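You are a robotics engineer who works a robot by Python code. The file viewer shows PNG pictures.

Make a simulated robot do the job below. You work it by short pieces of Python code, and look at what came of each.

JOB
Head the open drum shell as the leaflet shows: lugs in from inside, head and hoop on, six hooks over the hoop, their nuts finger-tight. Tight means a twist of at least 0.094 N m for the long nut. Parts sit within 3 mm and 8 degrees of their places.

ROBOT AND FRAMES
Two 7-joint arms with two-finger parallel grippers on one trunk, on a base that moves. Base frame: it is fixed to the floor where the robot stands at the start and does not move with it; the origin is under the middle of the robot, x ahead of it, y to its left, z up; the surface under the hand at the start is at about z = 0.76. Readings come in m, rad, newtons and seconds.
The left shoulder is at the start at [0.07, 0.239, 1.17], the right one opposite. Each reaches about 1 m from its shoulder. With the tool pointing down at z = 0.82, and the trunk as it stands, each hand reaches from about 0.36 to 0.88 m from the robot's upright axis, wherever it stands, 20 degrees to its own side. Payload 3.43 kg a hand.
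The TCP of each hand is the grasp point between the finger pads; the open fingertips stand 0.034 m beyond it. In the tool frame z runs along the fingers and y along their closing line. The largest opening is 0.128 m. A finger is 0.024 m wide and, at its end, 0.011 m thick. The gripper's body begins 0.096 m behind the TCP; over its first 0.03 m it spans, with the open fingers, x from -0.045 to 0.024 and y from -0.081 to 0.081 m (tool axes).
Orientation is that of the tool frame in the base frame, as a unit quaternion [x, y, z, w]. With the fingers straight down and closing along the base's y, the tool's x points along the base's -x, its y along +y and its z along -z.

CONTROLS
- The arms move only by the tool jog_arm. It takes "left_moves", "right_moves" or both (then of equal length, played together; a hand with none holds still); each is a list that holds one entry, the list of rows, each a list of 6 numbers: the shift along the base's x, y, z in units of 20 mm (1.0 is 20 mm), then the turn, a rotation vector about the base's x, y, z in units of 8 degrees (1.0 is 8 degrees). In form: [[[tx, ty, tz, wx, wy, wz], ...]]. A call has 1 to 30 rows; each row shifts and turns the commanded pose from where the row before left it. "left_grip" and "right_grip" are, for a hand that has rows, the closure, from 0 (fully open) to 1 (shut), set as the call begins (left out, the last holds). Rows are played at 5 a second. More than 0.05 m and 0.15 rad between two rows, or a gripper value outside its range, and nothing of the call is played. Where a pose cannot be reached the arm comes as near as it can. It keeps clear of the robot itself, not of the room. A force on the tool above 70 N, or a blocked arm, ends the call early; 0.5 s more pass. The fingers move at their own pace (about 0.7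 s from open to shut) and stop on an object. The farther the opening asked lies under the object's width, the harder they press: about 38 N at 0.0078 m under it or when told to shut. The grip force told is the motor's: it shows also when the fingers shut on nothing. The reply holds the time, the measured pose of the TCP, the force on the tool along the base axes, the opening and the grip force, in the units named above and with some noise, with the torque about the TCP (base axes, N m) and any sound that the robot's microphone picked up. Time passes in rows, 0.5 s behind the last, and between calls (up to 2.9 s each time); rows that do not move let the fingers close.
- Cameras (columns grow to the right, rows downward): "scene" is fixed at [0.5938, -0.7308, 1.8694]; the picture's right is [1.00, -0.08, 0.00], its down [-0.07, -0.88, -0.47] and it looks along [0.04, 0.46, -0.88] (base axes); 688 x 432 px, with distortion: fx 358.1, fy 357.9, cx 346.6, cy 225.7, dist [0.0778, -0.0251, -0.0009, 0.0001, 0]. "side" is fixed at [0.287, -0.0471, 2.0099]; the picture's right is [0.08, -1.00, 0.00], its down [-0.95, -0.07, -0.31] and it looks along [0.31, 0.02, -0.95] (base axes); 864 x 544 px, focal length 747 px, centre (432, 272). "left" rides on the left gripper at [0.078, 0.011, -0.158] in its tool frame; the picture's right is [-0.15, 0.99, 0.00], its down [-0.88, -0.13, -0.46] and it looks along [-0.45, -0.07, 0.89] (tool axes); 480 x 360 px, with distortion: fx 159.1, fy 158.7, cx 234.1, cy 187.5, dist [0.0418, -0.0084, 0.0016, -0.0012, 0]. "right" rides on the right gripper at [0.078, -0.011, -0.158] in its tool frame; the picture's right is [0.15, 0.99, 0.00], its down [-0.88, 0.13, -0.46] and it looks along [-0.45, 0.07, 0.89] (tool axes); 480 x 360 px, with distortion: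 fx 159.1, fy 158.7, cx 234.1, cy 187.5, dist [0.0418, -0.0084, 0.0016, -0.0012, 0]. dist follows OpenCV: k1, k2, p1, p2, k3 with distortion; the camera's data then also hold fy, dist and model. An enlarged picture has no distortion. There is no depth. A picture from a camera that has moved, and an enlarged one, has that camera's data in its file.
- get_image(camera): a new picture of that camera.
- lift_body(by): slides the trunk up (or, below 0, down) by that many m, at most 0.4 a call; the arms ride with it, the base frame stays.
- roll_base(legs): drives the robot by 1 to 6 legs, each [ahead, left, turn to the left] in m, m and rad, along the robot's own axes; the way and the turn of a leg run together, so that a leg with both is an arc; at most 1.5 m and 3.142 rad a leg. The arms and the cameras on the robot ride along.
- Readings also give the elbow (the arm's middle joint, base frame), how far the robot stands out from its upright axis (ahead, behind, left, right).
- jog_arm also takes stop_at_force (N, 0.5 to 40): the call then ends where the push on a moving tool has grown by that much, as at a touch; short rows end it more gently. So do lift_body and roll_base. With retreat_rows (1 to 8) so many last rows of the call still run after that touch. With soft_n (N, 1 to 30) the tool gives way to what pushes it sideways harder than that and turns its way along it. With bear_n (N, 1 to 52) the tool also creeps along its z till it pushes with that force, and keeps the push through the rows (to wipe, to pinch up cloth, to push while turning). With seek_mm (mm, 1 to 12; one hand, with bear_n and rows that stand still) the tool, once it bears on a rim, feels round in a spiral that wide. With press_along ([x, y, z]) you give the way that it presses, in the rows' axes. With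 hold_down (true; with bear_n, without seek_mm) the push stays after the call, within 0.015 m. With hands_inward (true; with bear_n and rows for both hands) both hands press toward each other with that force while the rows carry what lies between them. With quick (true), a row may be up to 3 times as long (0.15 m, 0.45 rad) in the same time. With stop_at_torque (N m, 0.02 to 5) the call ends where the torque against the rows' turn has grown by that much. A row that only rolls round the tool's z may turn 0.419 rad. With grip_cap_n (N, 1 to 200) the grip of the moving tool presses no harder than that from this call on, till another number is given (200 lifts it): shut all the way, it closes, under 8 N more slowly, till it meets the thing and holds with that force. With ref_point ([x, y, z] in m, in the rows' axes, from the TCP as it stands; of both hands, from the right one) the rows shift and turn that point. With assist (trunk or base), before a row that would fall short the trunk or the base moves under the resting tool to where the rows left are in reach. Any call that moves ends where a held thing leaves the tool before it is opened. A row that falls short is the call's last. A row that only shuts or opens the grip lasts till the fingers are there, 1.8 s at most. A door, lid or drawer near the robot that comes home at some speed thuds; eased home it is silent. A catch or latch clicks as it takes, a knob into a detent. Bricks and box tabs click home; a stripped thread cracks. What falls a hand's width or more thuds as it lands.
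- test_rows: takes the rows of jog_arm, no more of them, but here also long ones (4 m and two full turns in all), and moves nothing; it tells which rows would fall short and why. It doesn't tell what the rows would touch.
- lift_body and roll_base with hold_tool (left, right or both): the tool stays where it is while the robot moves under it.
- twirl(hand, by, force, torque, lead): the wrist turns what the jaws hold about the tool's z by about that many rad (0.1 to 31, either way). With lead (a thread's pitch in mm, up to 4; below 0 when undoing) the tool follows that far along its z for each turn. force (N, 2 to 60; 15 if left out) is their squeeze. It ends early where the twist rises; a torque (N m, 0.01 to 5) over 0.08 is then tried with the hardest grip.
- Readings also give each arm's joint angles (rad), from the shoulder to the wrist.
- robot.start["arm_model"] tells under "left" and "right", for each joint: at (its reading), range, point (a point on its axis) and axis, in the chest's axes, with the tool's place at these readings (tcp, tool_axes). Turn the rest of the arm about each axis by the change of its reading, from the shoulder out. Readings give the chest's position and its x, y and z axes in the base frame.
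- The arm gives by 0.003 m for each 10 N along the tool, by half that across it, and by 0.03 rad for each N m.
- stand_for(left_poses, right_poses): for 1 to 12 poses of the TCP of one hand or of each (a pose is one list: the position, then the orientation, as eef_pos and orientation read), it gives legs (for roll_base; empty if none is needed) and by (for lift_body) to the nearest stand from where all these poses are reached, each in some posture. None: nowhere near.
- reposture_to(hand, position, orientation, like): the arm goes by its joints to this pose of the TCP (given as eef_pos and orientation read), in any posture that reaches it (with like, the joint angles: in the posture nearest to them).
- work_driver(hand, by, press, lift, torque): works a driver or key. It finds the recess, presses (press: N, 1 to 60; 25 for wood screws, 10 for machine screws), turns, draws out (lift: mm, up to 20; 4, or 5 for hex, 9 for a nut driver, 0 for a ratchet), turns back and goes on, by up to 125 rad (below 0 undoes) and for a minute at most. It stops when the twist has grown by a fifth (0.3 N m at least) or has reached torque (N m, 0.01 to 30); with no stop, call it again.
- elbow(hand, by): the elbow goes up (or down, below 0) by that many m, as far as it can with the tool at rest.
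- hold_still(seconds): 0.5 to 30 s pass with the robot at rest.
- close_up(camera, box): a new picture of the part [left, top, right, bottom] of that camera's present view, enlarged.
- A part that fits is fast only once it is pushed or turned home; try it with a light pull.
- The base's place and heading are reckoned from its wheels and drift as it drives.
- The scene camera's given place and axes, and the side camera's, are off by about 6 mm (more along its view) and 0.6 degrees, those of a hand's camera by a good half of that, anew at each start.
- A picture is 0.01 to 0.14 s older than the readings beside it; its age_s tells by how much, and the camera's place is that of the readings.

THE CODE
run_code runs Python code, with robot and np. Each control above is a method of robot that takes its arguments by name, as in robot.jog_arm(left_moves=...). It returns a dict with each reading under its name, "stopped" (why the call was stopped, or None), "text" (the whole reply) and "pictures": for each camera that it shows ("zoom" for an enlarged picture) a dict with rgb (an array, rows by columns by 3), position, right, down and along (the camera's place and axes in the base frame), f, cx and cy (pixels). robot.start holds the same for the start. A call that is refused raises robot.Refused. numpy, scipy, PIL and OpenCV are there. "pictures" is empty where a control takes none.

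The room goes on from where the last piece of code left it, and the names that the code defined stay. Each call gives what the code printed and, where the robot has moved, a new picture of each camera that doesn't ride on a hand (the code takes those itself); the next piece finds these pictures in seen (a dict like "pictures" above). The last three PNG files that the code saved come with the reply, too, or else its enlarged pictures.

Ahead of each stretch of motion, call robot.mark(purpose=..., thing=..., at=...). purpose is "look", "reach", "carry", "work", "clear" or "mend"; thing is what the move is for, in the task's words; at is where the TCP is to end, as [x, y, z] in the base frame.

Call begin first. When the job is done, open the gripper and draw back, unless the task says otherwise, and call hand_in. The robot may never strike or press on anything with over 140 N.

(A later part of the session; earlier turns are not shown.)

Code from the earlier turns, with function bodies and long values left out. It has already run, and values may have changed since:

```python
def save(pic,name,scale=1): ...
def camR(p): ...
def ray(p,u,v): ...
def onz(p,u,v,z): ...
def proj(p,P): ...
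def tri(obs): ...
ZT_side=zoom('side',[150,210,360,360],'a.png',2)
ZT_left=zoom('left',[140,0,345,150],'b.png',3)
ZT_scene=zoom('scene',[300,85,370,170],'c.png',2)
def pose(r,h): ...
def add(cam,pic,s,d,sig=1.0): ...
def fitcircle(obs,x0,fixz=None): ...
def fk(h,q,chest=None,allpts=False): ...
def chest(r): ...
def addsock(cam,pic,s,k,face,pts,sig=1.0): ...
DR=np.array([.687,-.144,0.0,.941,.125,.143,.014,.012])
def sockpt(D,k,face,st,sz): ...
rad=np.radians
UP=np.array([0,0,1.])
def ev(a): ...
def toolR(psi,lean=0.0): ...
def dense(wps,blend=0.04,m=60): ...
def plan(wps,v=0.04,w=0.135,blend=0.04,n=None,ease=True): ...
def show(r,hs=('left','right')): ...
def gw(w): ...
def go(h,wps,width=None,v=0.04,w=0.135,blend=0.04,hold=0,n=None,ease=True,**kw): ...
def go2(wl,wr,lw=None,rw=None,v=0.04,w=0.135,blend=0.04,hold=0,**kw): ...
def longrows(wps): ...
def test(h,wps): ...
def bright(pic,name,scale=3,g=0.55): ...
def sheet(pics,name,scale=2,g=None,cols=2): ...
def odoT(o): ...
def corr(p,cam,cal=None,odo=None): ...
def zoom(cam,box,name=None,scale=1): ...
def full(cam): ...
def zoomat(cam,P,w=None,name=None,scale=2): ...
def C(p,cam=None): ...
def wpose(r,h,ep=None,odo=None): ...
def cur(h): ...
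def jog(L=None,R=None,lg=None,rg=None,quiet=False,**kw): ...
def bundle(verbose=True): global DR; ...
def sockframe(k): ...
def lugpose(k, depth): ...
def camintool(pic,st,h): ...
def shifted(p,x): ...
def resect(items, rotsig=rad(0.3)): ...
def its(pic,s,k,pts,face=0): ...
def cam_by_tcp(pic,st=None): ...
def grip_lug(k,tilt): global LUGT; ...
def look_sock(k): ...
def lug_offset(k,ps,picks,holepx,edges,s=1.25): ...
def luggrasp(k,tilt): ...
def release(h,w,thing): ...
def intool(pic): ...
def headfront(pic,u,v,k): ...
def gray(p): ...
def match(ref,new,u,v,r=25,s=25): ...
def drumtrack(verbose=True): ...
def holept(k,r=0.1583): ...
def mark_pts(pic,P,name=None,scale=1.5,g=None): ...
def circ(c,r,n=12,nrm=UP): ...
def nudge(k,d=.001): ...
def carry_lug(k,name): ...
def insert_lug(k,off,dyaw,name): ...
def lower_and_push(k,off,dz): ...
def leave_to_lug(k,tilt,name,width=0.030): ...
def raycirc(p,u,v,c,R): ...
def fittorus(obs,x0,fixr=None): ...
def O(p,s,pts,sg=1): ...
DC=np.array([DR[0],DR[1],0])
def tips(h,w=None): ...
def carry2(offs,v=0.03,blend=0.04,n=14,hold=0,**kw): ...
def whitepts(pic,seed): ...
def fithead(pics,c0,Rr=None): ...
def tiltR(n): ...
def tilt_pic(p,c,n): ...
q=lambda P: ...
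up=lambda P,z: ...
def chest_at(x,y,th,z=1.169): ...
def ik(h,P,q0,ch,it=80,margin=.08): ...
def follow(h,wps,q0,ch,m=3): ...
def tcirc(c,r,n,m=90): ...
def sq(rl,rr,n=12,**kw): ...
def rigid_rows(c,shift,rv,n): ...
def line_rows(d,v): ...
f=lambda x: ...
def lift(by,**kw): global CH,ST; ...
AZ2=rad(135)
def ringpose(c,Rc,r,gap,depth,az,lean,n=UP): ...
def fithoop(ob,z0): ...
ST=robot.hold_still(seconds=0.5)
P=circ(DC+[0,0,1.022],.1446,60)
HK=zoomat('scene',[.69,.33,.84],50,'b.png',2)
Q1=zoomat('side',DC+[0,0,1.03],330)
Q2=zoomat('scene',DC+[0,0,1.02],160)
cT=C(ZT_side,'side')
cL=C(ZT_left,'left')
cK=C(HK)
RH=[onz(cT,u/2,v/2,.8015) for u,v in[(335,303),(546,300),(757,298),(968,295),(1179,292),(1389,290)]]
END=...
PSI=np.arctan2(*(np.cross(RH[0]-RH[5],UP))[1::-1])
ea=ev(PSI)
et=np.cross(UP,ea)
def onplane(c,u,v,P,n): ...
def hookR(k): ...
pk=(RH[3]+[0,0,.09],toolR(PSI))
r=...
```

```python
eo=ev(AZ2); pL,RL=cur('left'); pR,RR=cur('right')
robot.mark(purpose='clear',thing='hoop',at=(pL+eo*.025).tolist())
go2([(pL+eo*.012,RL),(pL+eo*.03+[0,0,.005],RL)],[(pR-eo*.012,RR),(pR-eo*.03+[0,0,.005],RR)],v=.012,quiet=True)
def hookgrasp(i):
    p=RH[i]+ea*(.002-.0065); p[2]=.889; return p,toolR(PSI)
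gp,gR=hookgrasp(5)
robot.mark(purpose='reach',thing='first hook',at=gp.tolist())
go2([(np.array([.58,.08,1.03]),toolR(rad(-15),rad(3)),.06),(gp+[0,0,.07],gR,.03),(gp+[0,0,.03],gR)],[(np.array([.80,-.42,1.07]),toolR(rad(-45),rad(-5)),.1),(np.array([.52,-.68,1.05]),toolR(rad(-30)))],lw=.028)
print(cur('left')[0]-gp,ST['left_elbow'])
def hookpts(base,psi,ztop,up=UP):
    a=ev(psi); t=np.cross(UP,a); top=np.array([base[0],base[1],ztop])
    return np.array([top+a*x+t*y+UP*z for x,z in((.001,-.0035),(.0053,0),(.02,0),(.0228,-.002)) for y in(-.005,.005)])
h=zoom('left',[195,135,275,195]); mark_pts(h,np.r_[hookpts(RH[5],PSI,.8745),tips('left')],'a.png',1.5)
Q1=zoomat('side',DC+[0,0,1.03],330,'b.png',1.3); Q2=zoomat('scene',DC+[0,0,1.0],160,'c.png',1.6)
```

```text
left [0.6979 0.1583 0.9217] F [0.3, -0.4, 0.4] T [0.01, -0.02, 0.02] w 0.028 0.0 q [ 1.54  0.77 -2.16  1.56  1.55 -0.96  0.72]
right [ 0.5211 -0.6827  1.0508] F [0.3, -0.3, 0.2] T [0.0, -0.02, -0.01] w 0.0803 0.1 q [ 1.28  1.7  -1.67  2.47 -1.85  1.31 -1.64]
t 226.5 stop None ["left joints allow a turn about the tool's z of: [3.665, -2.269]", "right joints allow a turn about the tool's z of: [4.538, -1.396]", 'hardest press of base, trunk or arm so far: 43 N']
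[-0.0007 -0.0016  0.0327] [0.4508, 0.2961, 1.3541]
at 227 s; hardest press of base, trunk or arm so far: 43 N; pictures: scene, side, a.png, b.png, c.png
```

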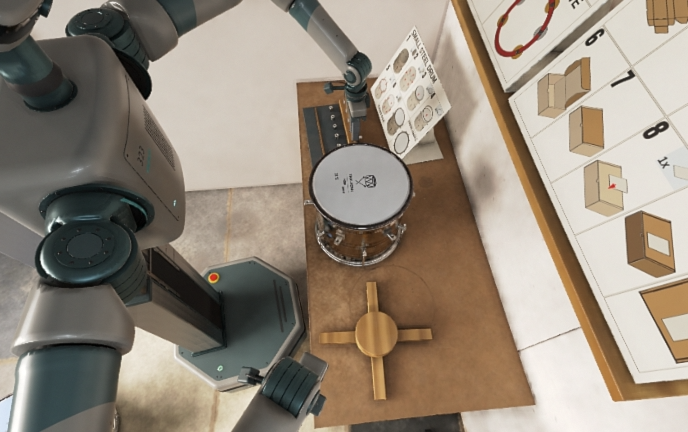

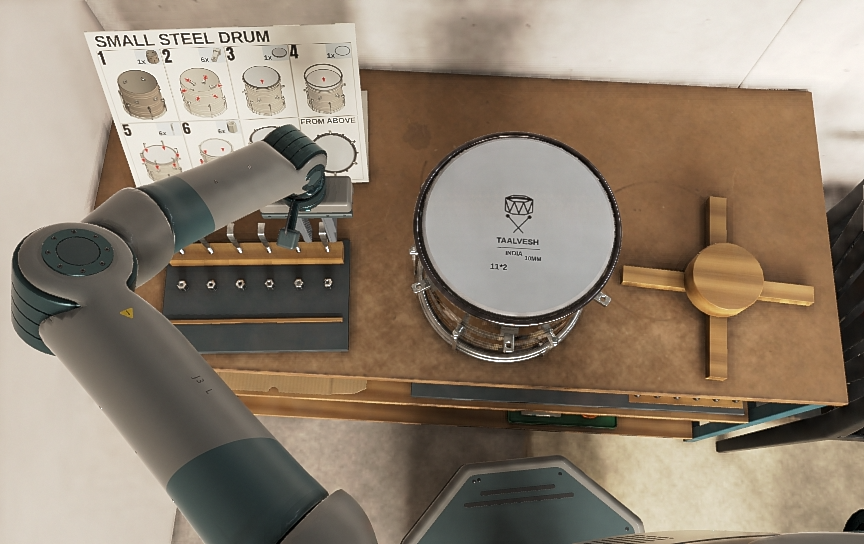

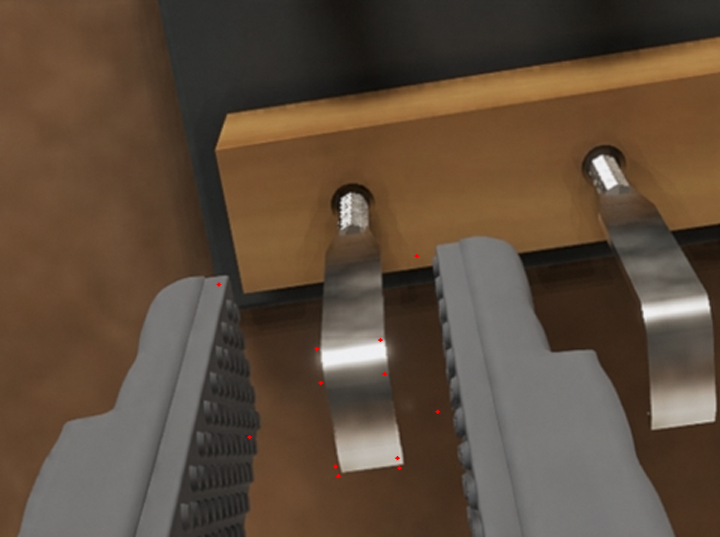

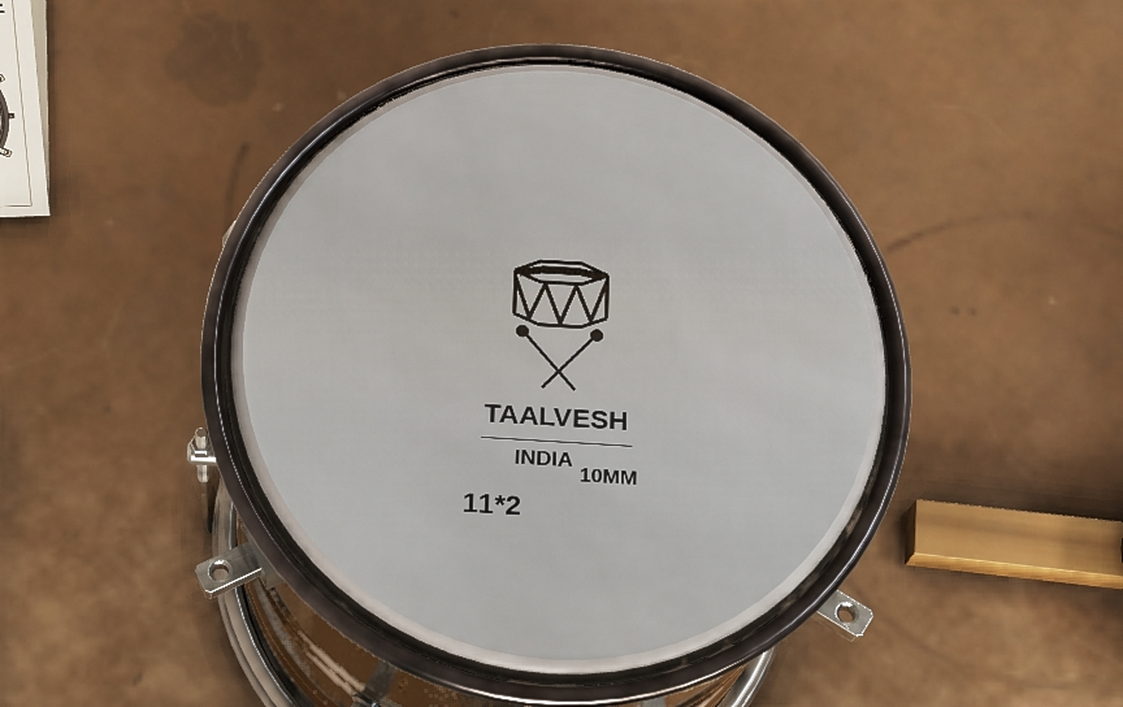

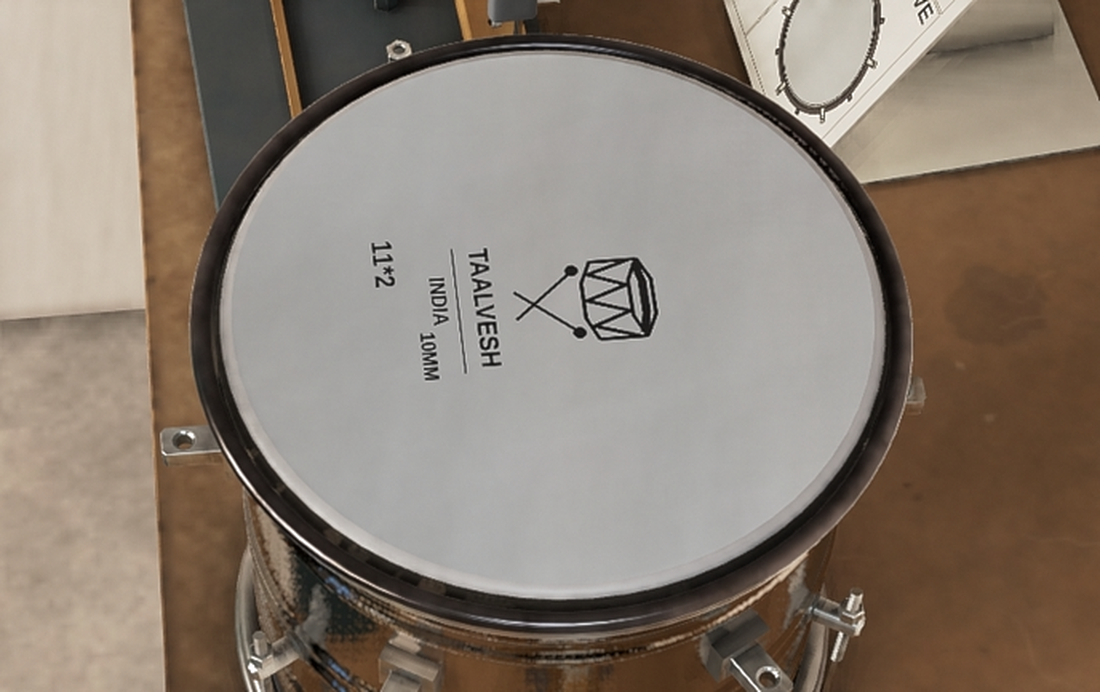

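```python
HOOP=fithoop(O(Q1,1.3,[(545,44),(912,390),(201,370),(580,705)])+O(Q1,1.3,[(545,62),(222,370)],-1)+O(Q2,1.6,[(530,33),(190,335),(913,325),(570,632)])+O(Q2,1.6,[(212,335),(892,325)],-1),1.022)
def hook_in_tool(pic,u,v,z=.8728):
    p,R=wpose(pic['st'],'left'); o,d=ray(intool(pic),u,v); n=R.T@UP
    return o+d*((z-p[2])-n@o)/(n@d)
b=hook_in_tool(h,354/1.5,355/1.5); print(b,hook_in_tool(h,371/1.5,467/1.5,.873))
def descend_hook(b):
    p,R=cur('left'); sh=R@[b[0]+.007,b[1]-.0005,0]; sh[2]=0; dz=.889-p[2]
    rows=np.r_[[np.r_[(sh*.5+UP*dz*f)/.02,0,0,0] for f in(.12,.2)],[np.r_[UP*dz*f/.02,0,0,0] for f in(.25,.22,.14,.07)]]
    jog(L=rows,stop_at_force=5,quiet=True); print(sh,cur('left')[0]-p,ST['stopped'])
    h=zoom('left',[195,135,275,195]); return h
h=descend_hook(b); save(h,'a.png',1.5)
```

```text
c-DC mm [-0.3347  1.1804] z 1.0222849854660603 tilt [ 0.6011 -0.0379] [0.1443 0.0041] [-0.1 -0.3  0.2 -0.6  0.4 -0.3 -0.2  0.7  0.1  0.2  0.  -0.2 -0.1  0.2 -0. ]
[-0.009   0.0007  0.0489] [-0.0287  0.0006  0.0488]
[0.0019 0.0004 0.    ] [ 0.0006  0.0016 -0.0334] None
at 228 s; hardest press of base, trunk or arm so far: 43 N; pictures: scene, side, a.png
```

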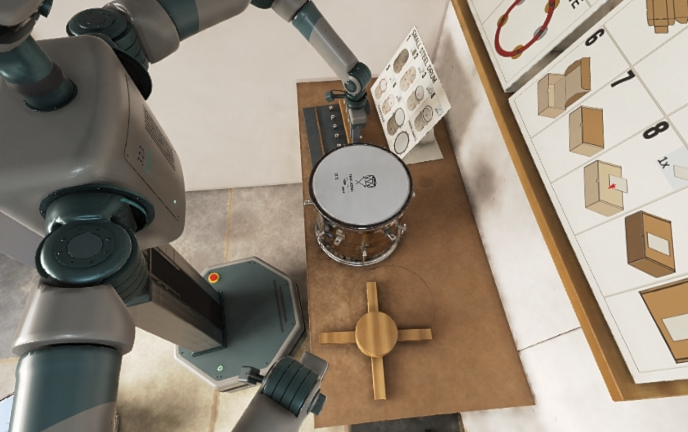

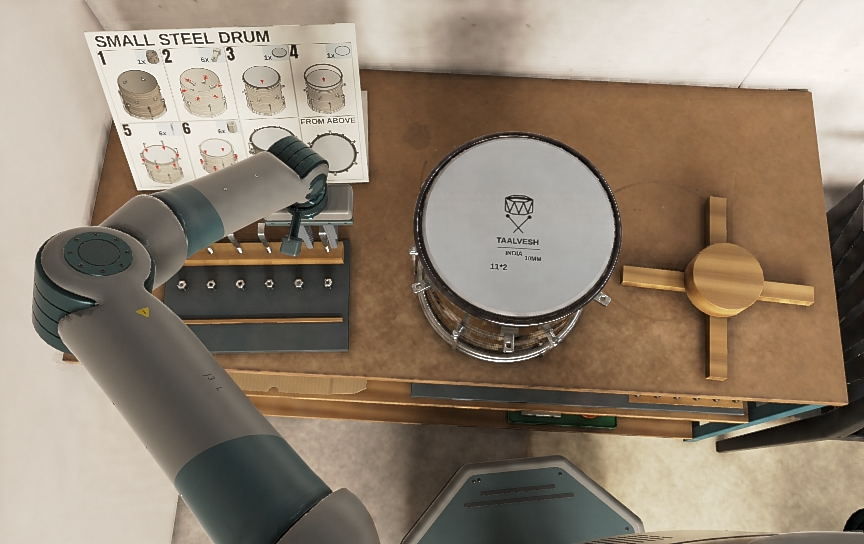

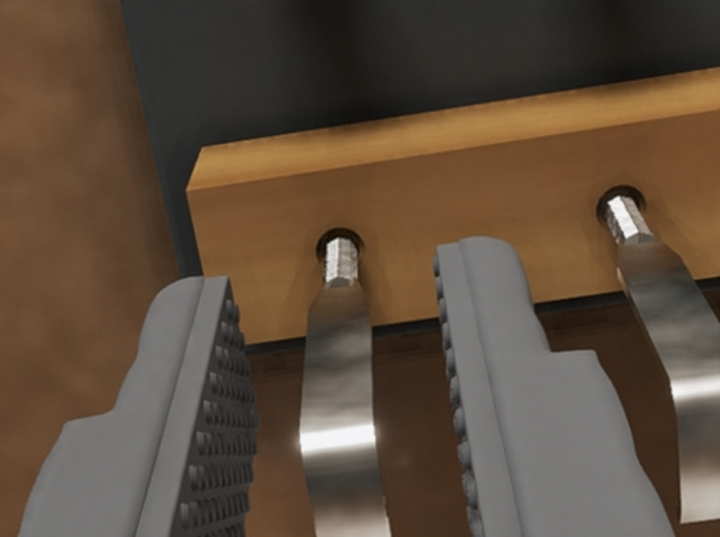

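```python
print(hook_in_tool(h,338/1.5,438/1.5))
print(cur('left'))
print(ST['text'])
```

```text
[-0.007  -0.0014  0.0155]
(array([0.6972, 0.1602, 0.8883]), array([[-0.9959, -0.0902,  0.0021],
       [-0.0902,  0.9959, -0.0019],
       [-0.0019, -0.0021, -1.    ]]))
clock: 228.4
left_eef_pos: [0.6985, 0.1599, 0.8883]
left_orientation: [-0.045, 0.999, -0.001, 0.001]
left_ft_force: [0.7, -0.2, -0.2]
left_ft_torque: [-0.03, 0.02, -0.04]
left_gripper_width: 0.028
left_gripper_force: 0.0
left_joint angles: [1.473, 0.742, -2.15, 1.494, 1.539, -0.918, 0.7]
left_elbow: [0.4602, 0.2857, 1.3296]
right_eef_pos: [0.5228, -0.6812, 1.0498]
right_orientation: [0.259, 0.966, 0.001, -0.001]
right_ft_force: [0.4, -0.9, 0.6]
right_ft_torque: [-0.02, -0.04, -0.03]
right_gripper_width: 0.0803
right_gripper_force: 0.1
right_joint angles: [1.285, 1.698, -1.665, 2.471, -1.852, 1.307, -1.634]
right_elbow: [0.3143, -0.9313, 1.3809]
left joints allow a turn about the tool's z of: [3.665, -2.269]
trunk travel left (down, up): [-0.86, 0.08]
robot x, y, heading: [0.1509, -0.2811, 0.171]
stands out: [0.678, 0.299, 0.595, 0.744]
chest position: [0.1546, -0.2825, 1.3788]
chest axes: [[0.9848, 0.1734, -0.0029], [-0.1734, 0.9848, 0.0006], [0.003, -0.0001, 1.0]]
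hardest press of base, trunk or arm so far: 43 N
at 228 s; hardest press of base, trunk or arm so far: 43 N; pictures: none, as the robot has not moved
```

```python
s=zoom('scene',[0,0,688,432],'a_scene.png',2)
d=zoom('side',[0,0,864,544],'a_side.png',1.5)
z=zoomat('scene',[DR[0],DR[1],0.9],w=150,name='a_drum.png',scale=2)
```

```text
at 228 s; hardest press of base, trunk or arm so far: 43 N; pictures: a_scene.png, a_side.png, a_drum.png
```

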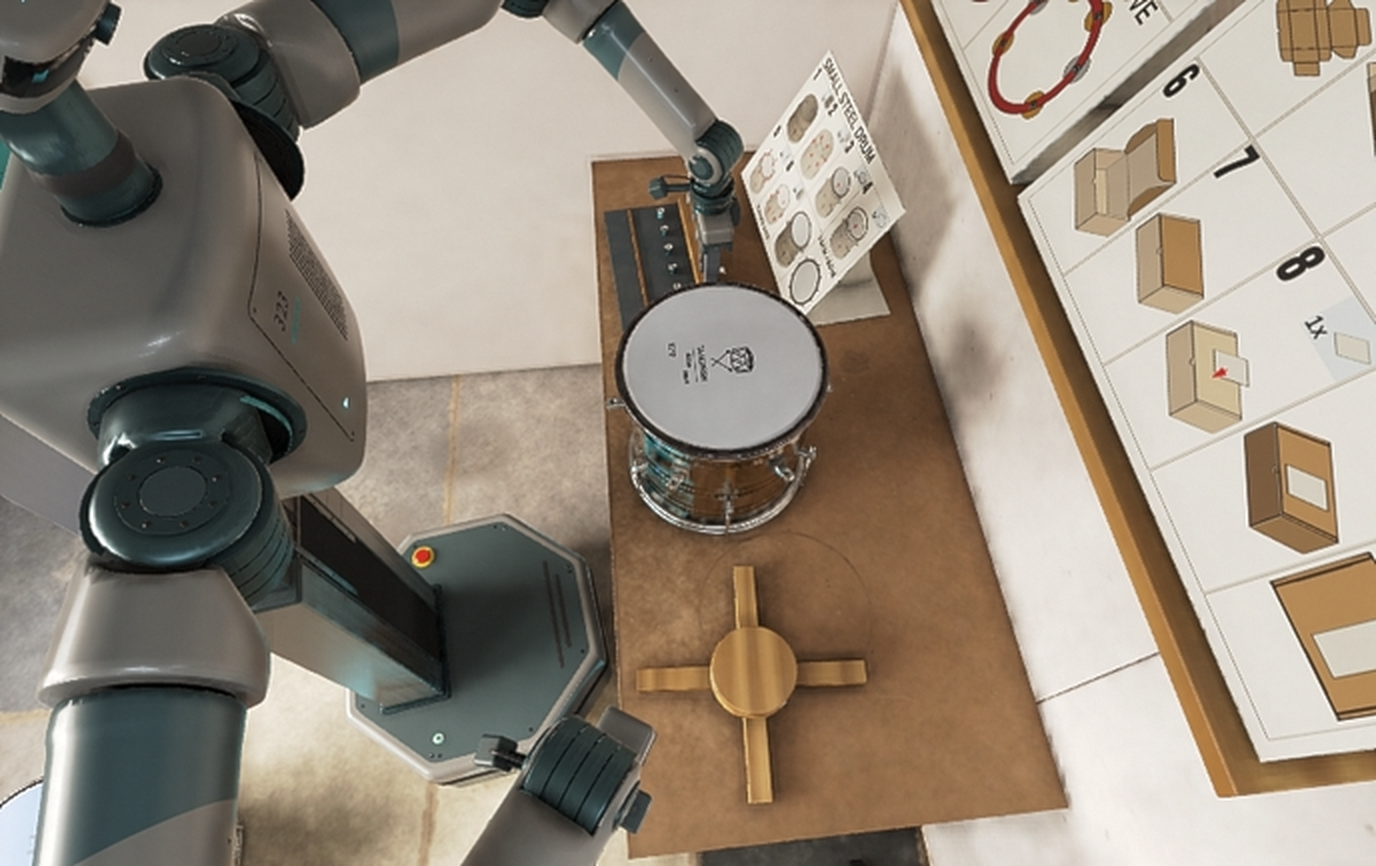

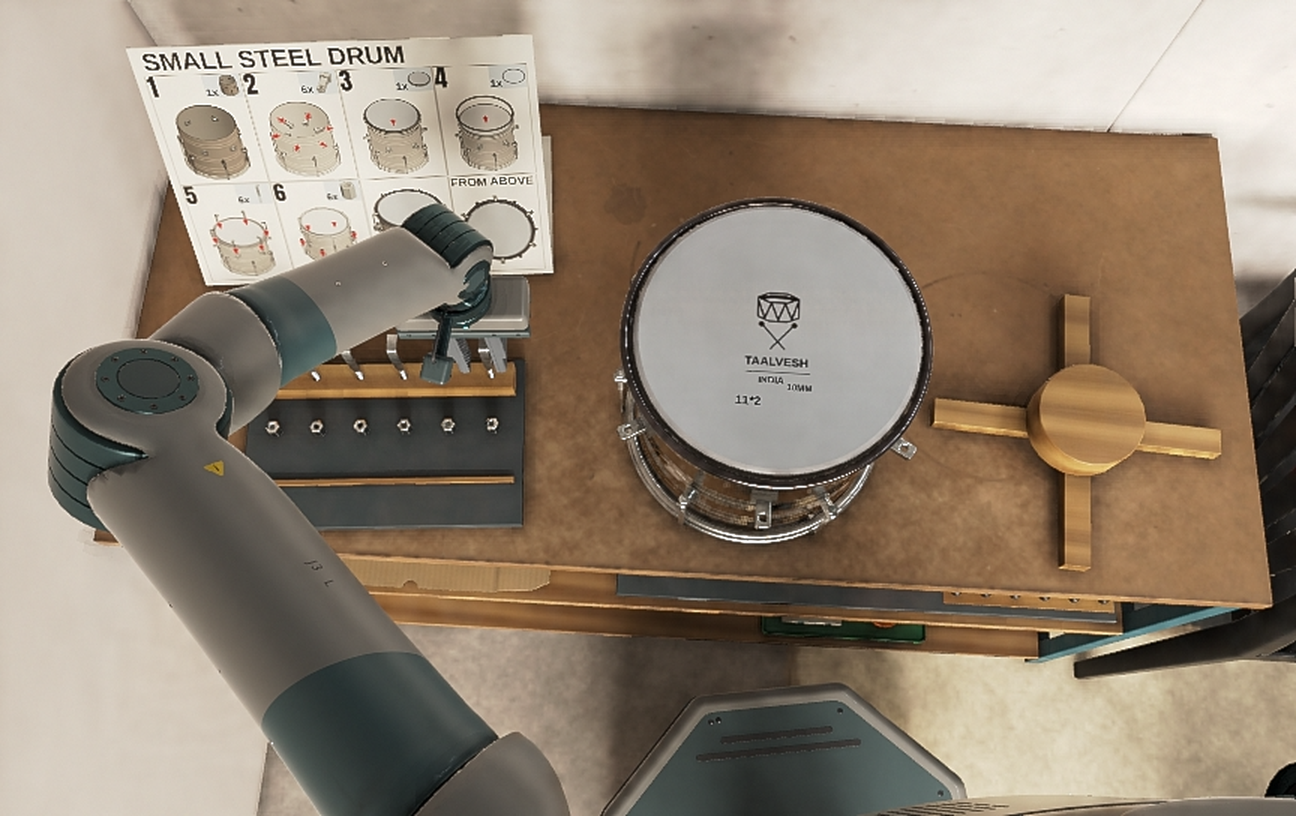

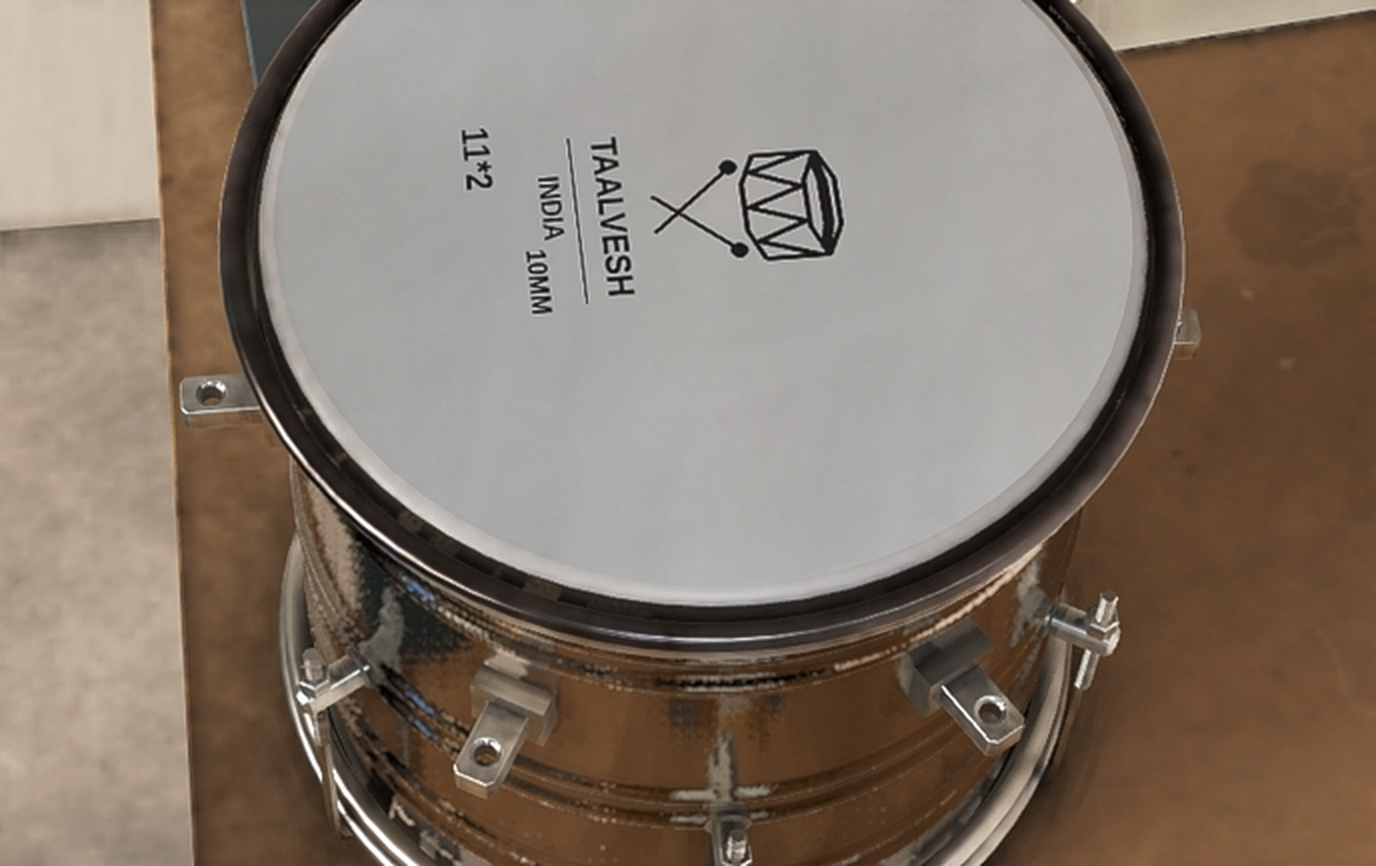

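```python
robot.mark(purpose='reach',thing='hook',at=cur('left')[0].tolist())
jog(L=np.zeros((1,6)),lg=1.0,quiet=True)
print(ST['left_gripper_width'],ST['left_gripper_force'],ST['left_ft_force'],ST['left_ft_torque'])
h=zoom('left',[195,135,275,195],'a_h.png',1.5)
GP=cur('left')
print(GP[0])
```

```text
0.0093 38.2 [0.1, -0.4, 0.2] [-0.09, 0.05, -0.01]
[0.6974 0.1599 0.8883]
at 229 s; hardest press of base, trunk or arm so far: 43 N; pictures: scene, side, a_h.png
```

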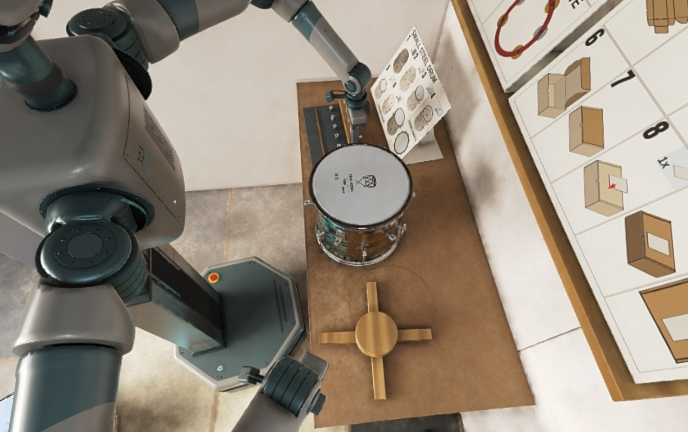

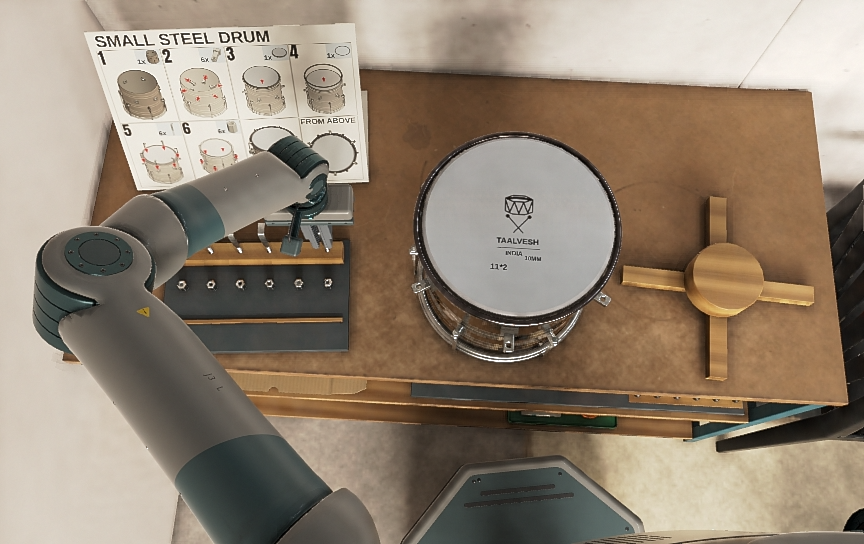

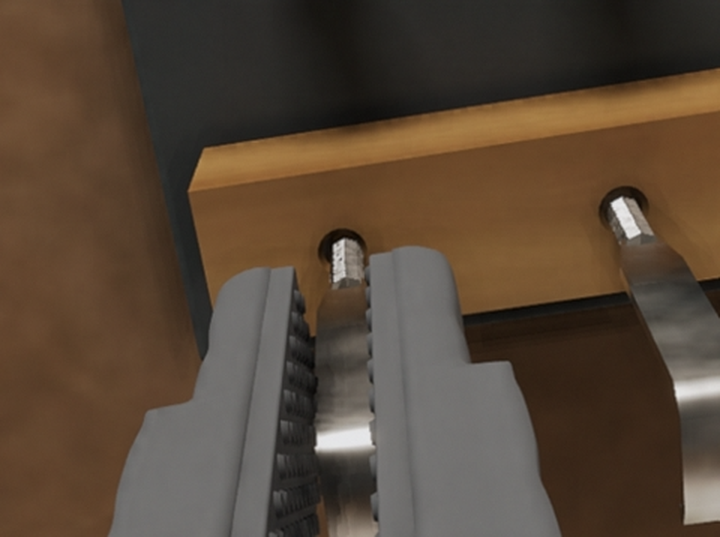

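```python
TIP=np.array([-0.0045,0,0.116]); LEAN=rad(1.3)
def hookpose(k,hh,tip=None,lean=None):
    tip=TIP if tip is None else tip; lean=LEAN if lean is None else lean
    R=toolR(DR[2]+k*np.pi/3+np.pi,lean)
    return holept(k)+UP*hh-R@tip,R
p0,R0=cur('left')
P3=hookpose(3,.012)
wps=[(p0+UP*.06+ea*.0012,R0,.02),(np.array([.60,.09,1.09]),toolR(PSI*.6,LEAN*.5),.06),(np.array([.505,-.04,1.10]),P3[1],.06),(P3[0]+[-.004,0,.018],P3[1],.015),P3]
print(test('left',wps))
robot.mark(purpose='carry',thing='hook',at=P3[0].tolist())
r1=plan([cur('left')]+wps,0.035,0.135,0.04)
print(len(r1)); print(np.round(np.cumsum(r1[:,:3],0)*.02+p0,3))
```

```text
every row is in reach
17
[[ 0.698  0.16   0.9  ]
 [ 0.698  0.16   0.926]
 [ 0.692  0.155  0.958]
 [ 0.674  0.143  0.984]
 [ 0.656  0.13   1.009]
 [ 0.638  0.117  1.035]
 [ 0.62   0.103  1.06 ]
 [ 0.6    0.084  1.079]
 [ 0.579  0.06   1.09 ]
 [ 0.559  0.033  1.094]
 [ 0.539  0.006  1.096]
 [ 0.522 -0.023  1.098]
 [ 0.512 -0.055  1.098]
 [ 0.51  -0.089  1.096]
 [ 0.514 -0.123  1.094]
 [ 0.518 -0.145  1.085]
 [ 0.521 -0.145  1.074]]
at 229 s; hardest press of base, trunk or arm so far: 43 N; pictures: scene, side
```

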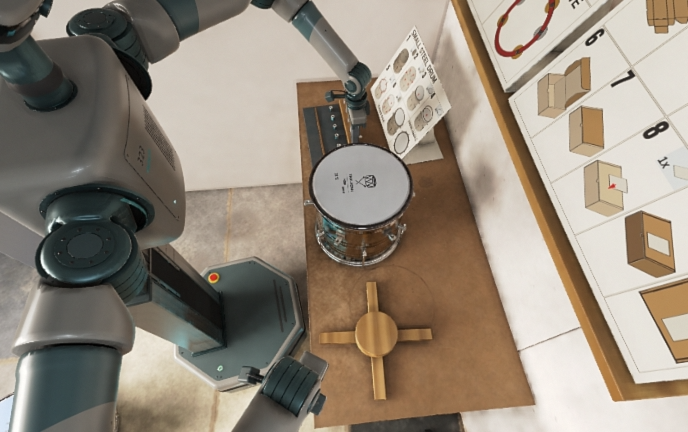

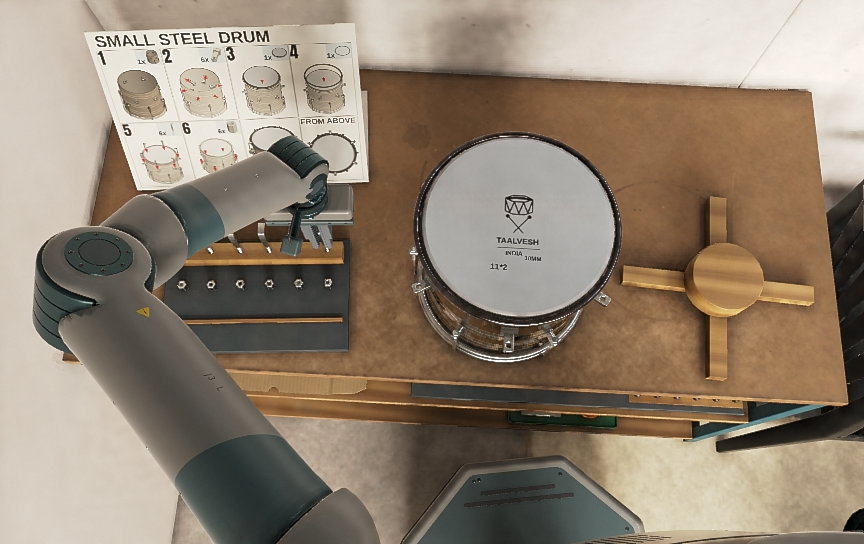

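```python
P3=hookpose(3,.016); wps[-1]=P3; wps[-2]=(P3[0]+[-.004,0,.016],P3[1],.015)
go('left',wps,v=.035,hold=1,quiet=True)
print(cur('left')[0],P3[0],ST['left_ft_force'],ST['left_gripper_width'])
p,R=cur('left'); tipw=p+R@TIP
z1=zoomat('scene',holept(3)+UP*.045,w=70); z2=zoomat('side',holept(3)+UP*.03,w=100); h=zoom('left',[195,135,275,195])
mark_pts(C(z1),np.array([tipw,holept(3)]),'a1.png',2); save(z2,'a2.png',1.2); save(h,'a3.png',1.5)
```

```text
[ 0.5197 -0.1446  1.0771] [ 0.5206 -0.145   1.0778] [-0.6, 0.3, -1.0] 0.0093
at 233 s; hardest press of base, trunk or arm so far: 43 N; pictures: scene, side, a1.png, a2.png, a3.png
```

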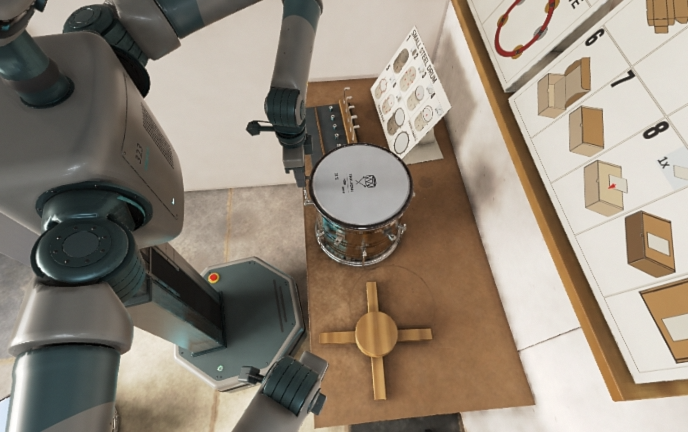

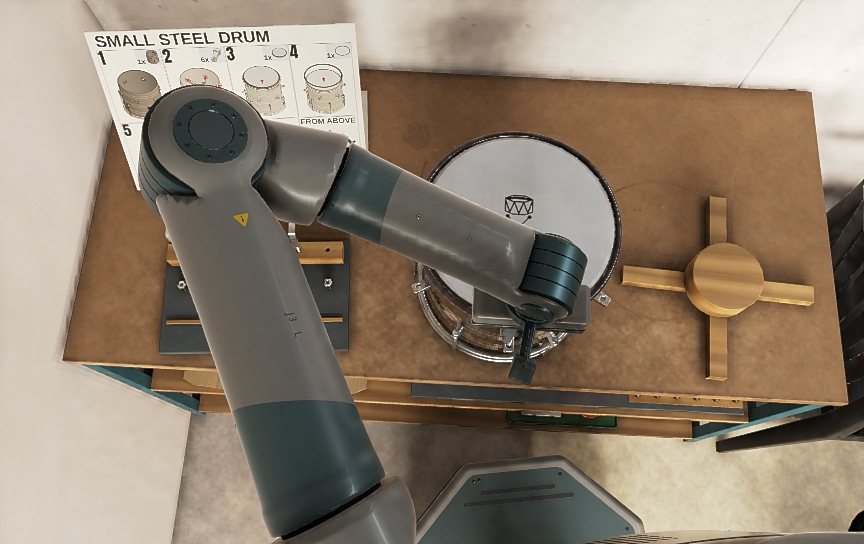

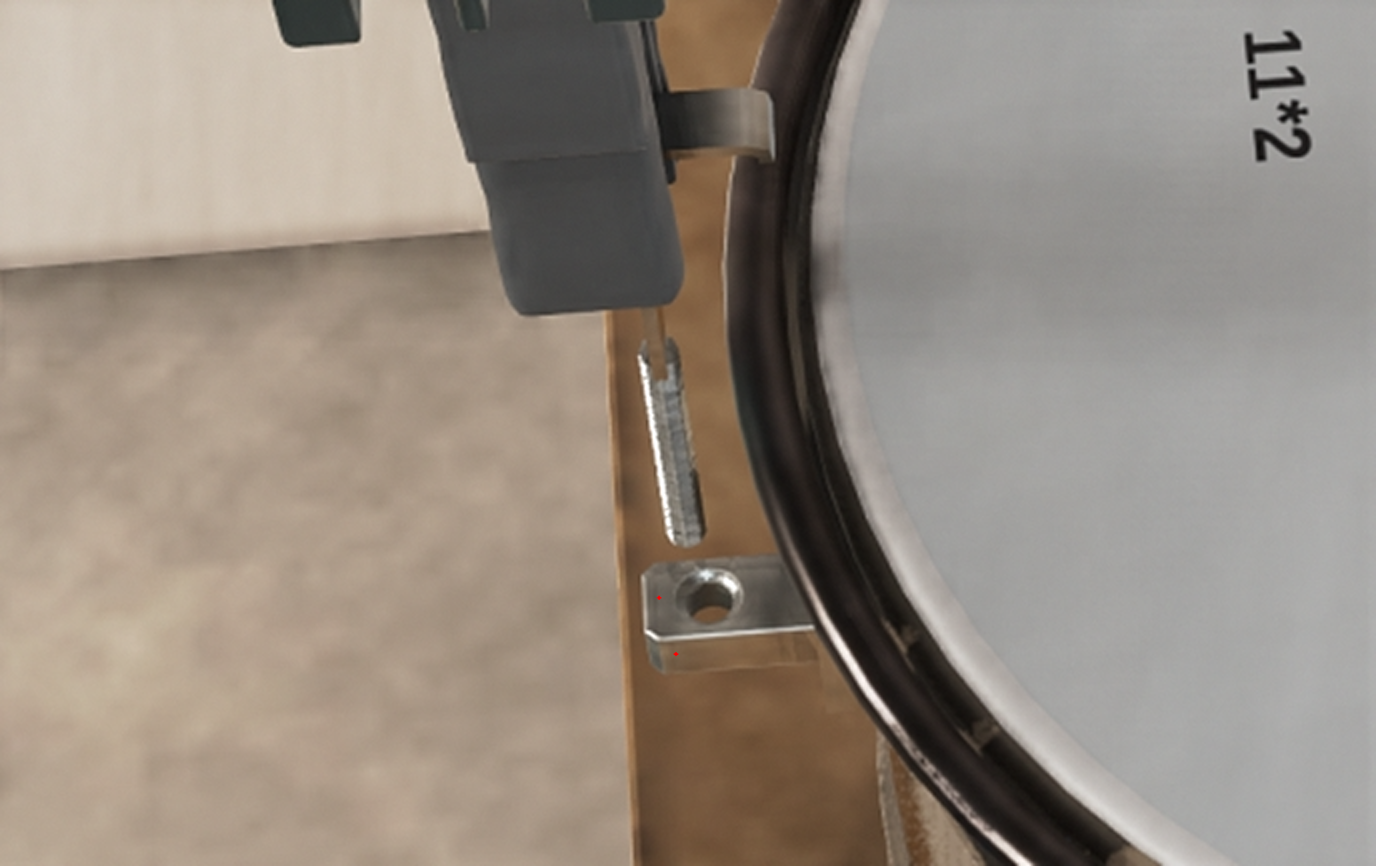

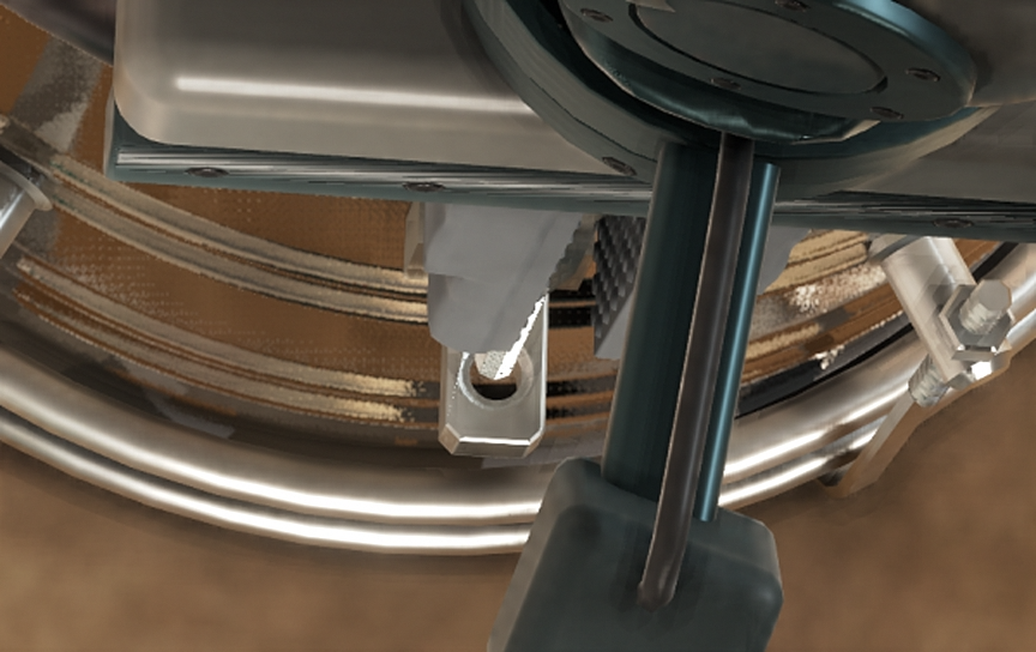

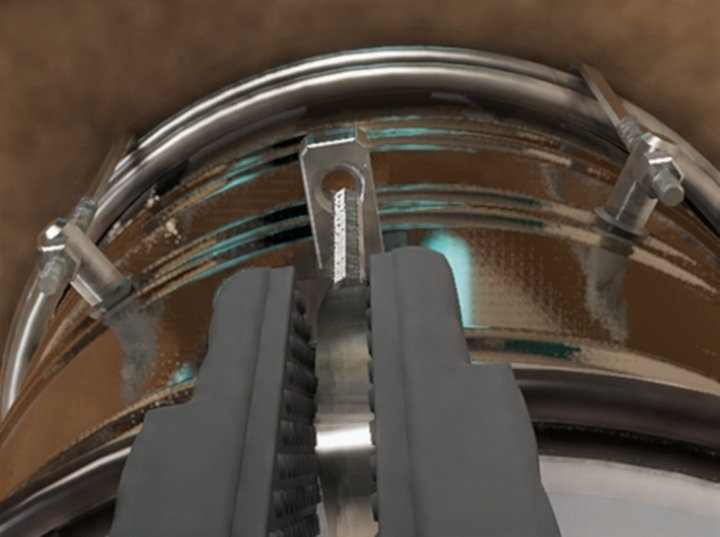

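```python
t=tri([(C(z1),685.5/2,533/2),(C(z2),495/1.2,364/1.2)]) if False else None
def tri2(obs):
    A=np.zeros((3,3));b=np.zeros(3);L=[]
    for pic,u,v in obs:
        o,d=ray(pic,u,v); d=d/np.linalg.norm(d); M=np.eye(3)-np.outer(d,d); A+=M;b+=M@o;L.append((M,o))
    X=np.linalg.solve(A,b); return X,[np.linalg.norm(M@(X-o)) for M,o in L]
tp=tri2([(C(z1),685.5/2,533/2),(C(z2),495/1.2,364/1.2)]); ho=tri2([(C(z1),708.5/2,597/2),(C(z2),495/1.2,379/1.2)])
print(tp,ho,holept(3),tipw)
print('tip in tool',R.T@(tp[0]-p))
o,d=ray(intool(h),345/1.5,196/1.5); 
for zz in(.112,.116,.12): print(o+d*(zz-o[2])/d[2])
o,d=ray(intool(h),339.5/1.5,184/1.5); n=R.T@UP; X=o+d*((.946-p[2])-n@o)/(n@d); print('hole by hand cam',X,p+R@X)
for u,v in((658,350),(671,440),(684,525)): print(onplane(C(z1),u/2,v/2,tp[0],np.array([0,1.,0])))
```

```text
(array([ 0.5252, -0.1434,  0.9616]), [np.float64(0.0002812753552770233), np.float64(0.0002812753552770329)]) (array([ 0.527 , -0.1449,  0.9455]), [np.float64(2.062203004612464e-05), np.float64(2.062203004613688e-05)]) [ 0.5277 -0.1449  0.9459] [ 0.5265 -0.1446  0.9612]
tip in tool [-0.0032  0.0012  0.1156]
[-0.0014  0.0004  0.112 ]
[-0.0026  0.0002  0.116 ]
[-0.0037  0.0001  0.12  ]
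hole by hand cam [-0.0042 -0.0011  0.1312] [ 0.5266 -0.1457  0.946 ]
[ 0.5255 -0.1434  1.0102]
[ 0.5251 -0.1434  0.9867]
[ 0.5249 -0.1434  0.9636]
at 233 s; hardest press of base, trunk or arm so far: 43 N; pictures: none, as the robot has not moved
```

```python
TIP=np.array([-0.0028,0.0005,0.1156])
def insert(sh,dz,f=4):
    fr=[(.6,.15),(.4,.17),(0,.12),(0,.12),(0,.12),(0,.12),(0,.1),(0,.06),(0,.04)]
    rows=np.array([np.r_[(np.array([sh[0],sh[1],0])*a-UP*dz*b)/.02,0,0,0] for a,b in fr])
    p=cur('left')[0]
    jog(L=rows,stop_at_force=f,quiet=True); print('moved',cur('left')[0]-p,'z',cur('left')[0][2],ST['stopped'],ST['left_ft_force'])
robot.mark(purpose='carry',thing='hook',at=(p+[.002,-.0014,-.035]).tolist())
insert([.0021,-.0015],.0355)
z1=zoomat('scene',holept(3)+UP*.035,w=70,name='a1.png',scale=2); h=zoom('left',[195,135,275,195],'a3.png',1.5)
```

```text
moved [ 0.0044 -0.0025 -0.0309] z 1.0462 stopped in row 9 (left hand): the force on the tool changed by as much as was asked; the commanded pose now lies on the row's line, as far along as the tool got [-0.3, 0.0, -0.6]
at 236 s; hardest press of base, trunk or arm so far: 43 N; pictures: scene, side, a1.png, a3.png
```

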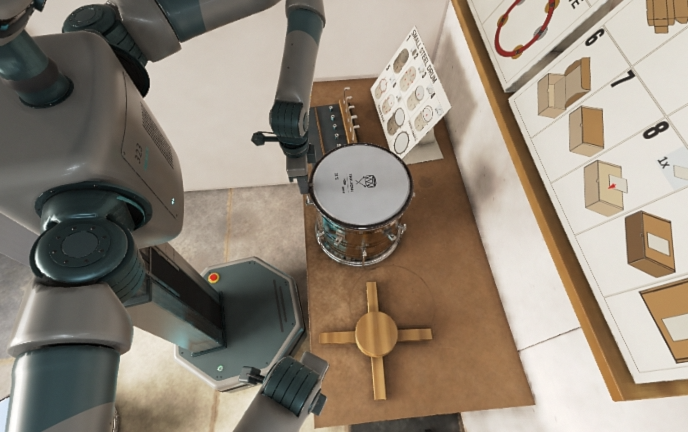

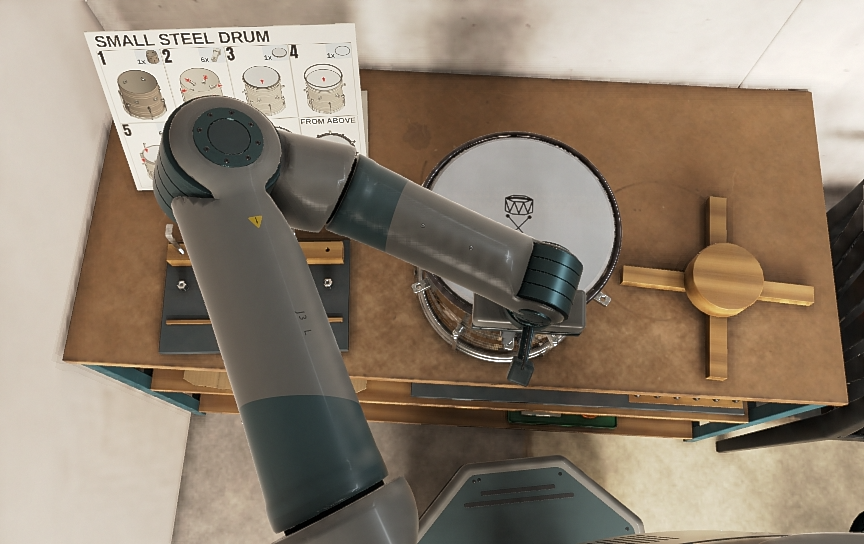

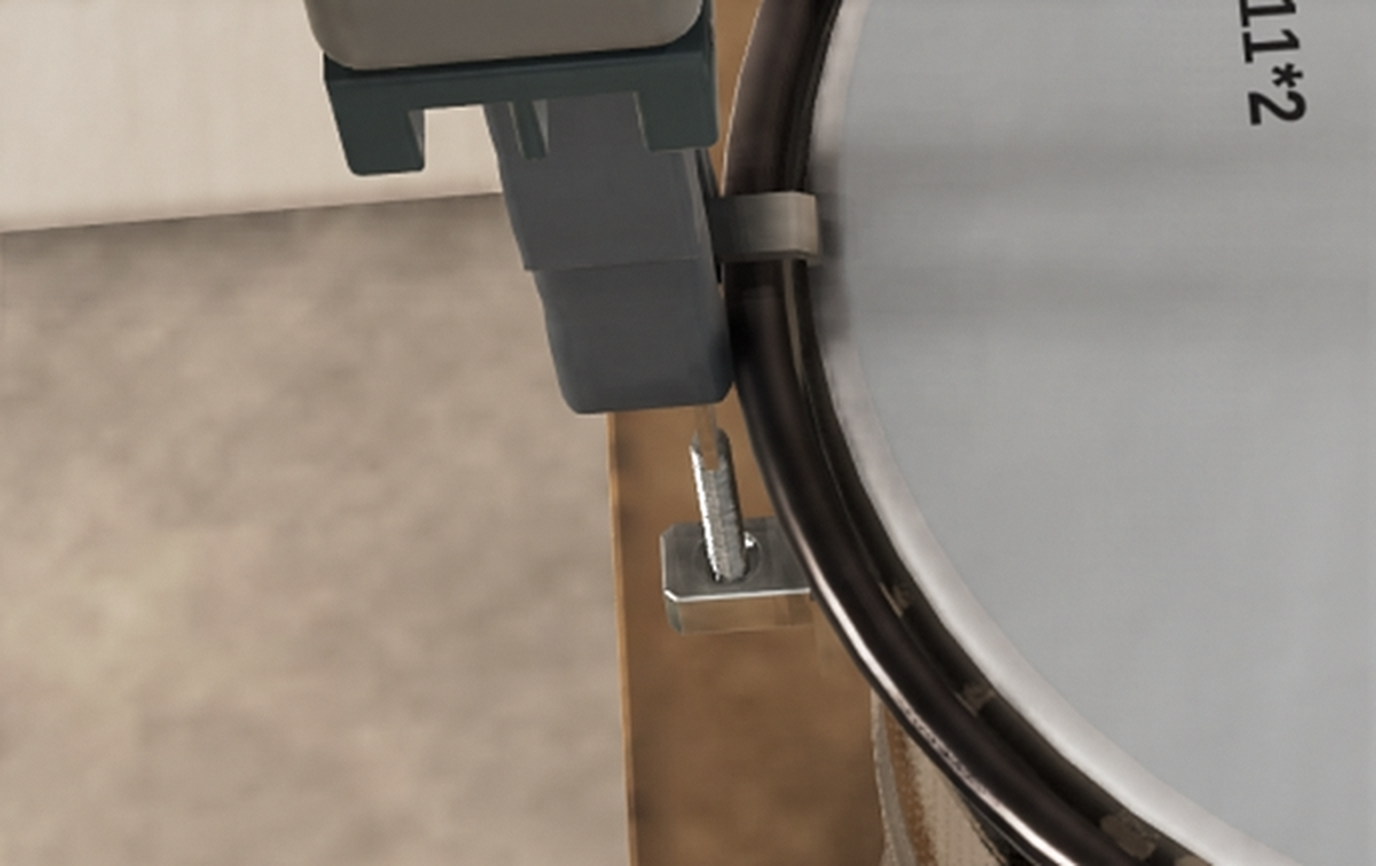

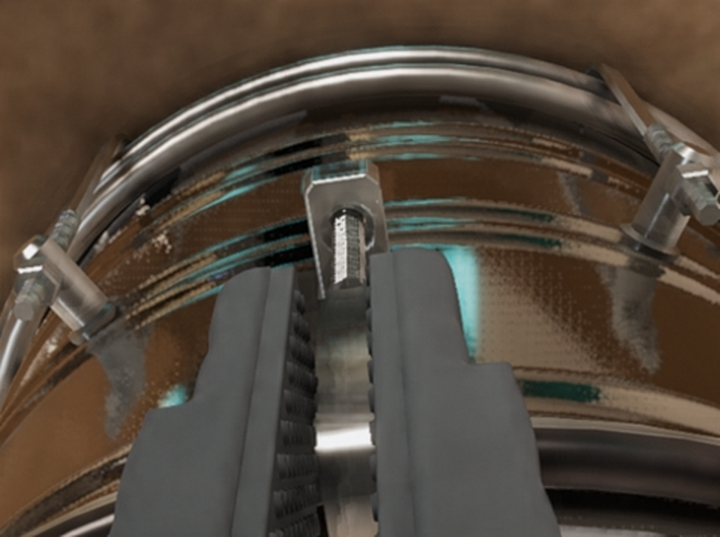

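```python
print('hole',onz(C(z1),728.5/2,553/2,.9457),holept(3))
print('lug tip corners',onz(C(z1),664/2,591/2,.9457),onz(C(z1),661/2,530/2,.9457))
p,R=cur('left'); print(p,R.T@UP)
y=-0.1449-.005
for u,v in((815,252),(822,262),(730,263)): print(onplane(C(z1),u/2,v/2,np.array([0,y,0]),np.array([0,1.,0])))
z2=zoomat('scene',holept(3)+UP*.08+[.015,0,0],w=36,name='a2.png',scale=2)
```

```text
hole [ 0.5309 -0.1441  0.9457] [ 0.5277 -0.1449  0.9459]
lug tip corners [ 0.5209 -0.1502  0.9457] [ 0.5207 -0.1391  0.9457]
[ 0.5241 -0.1471  1.0462] [-0.026  -0.0001 -0.9997]
[ 0.5505 -0.1499  1.0324]
[ 0.5513 -0.1499  1.0298]
[ 0.5383 -0.1499  1.0309]
at 236 s; hardest press of base, trunk or arm so far: 43 N; pictures: a2.png
```

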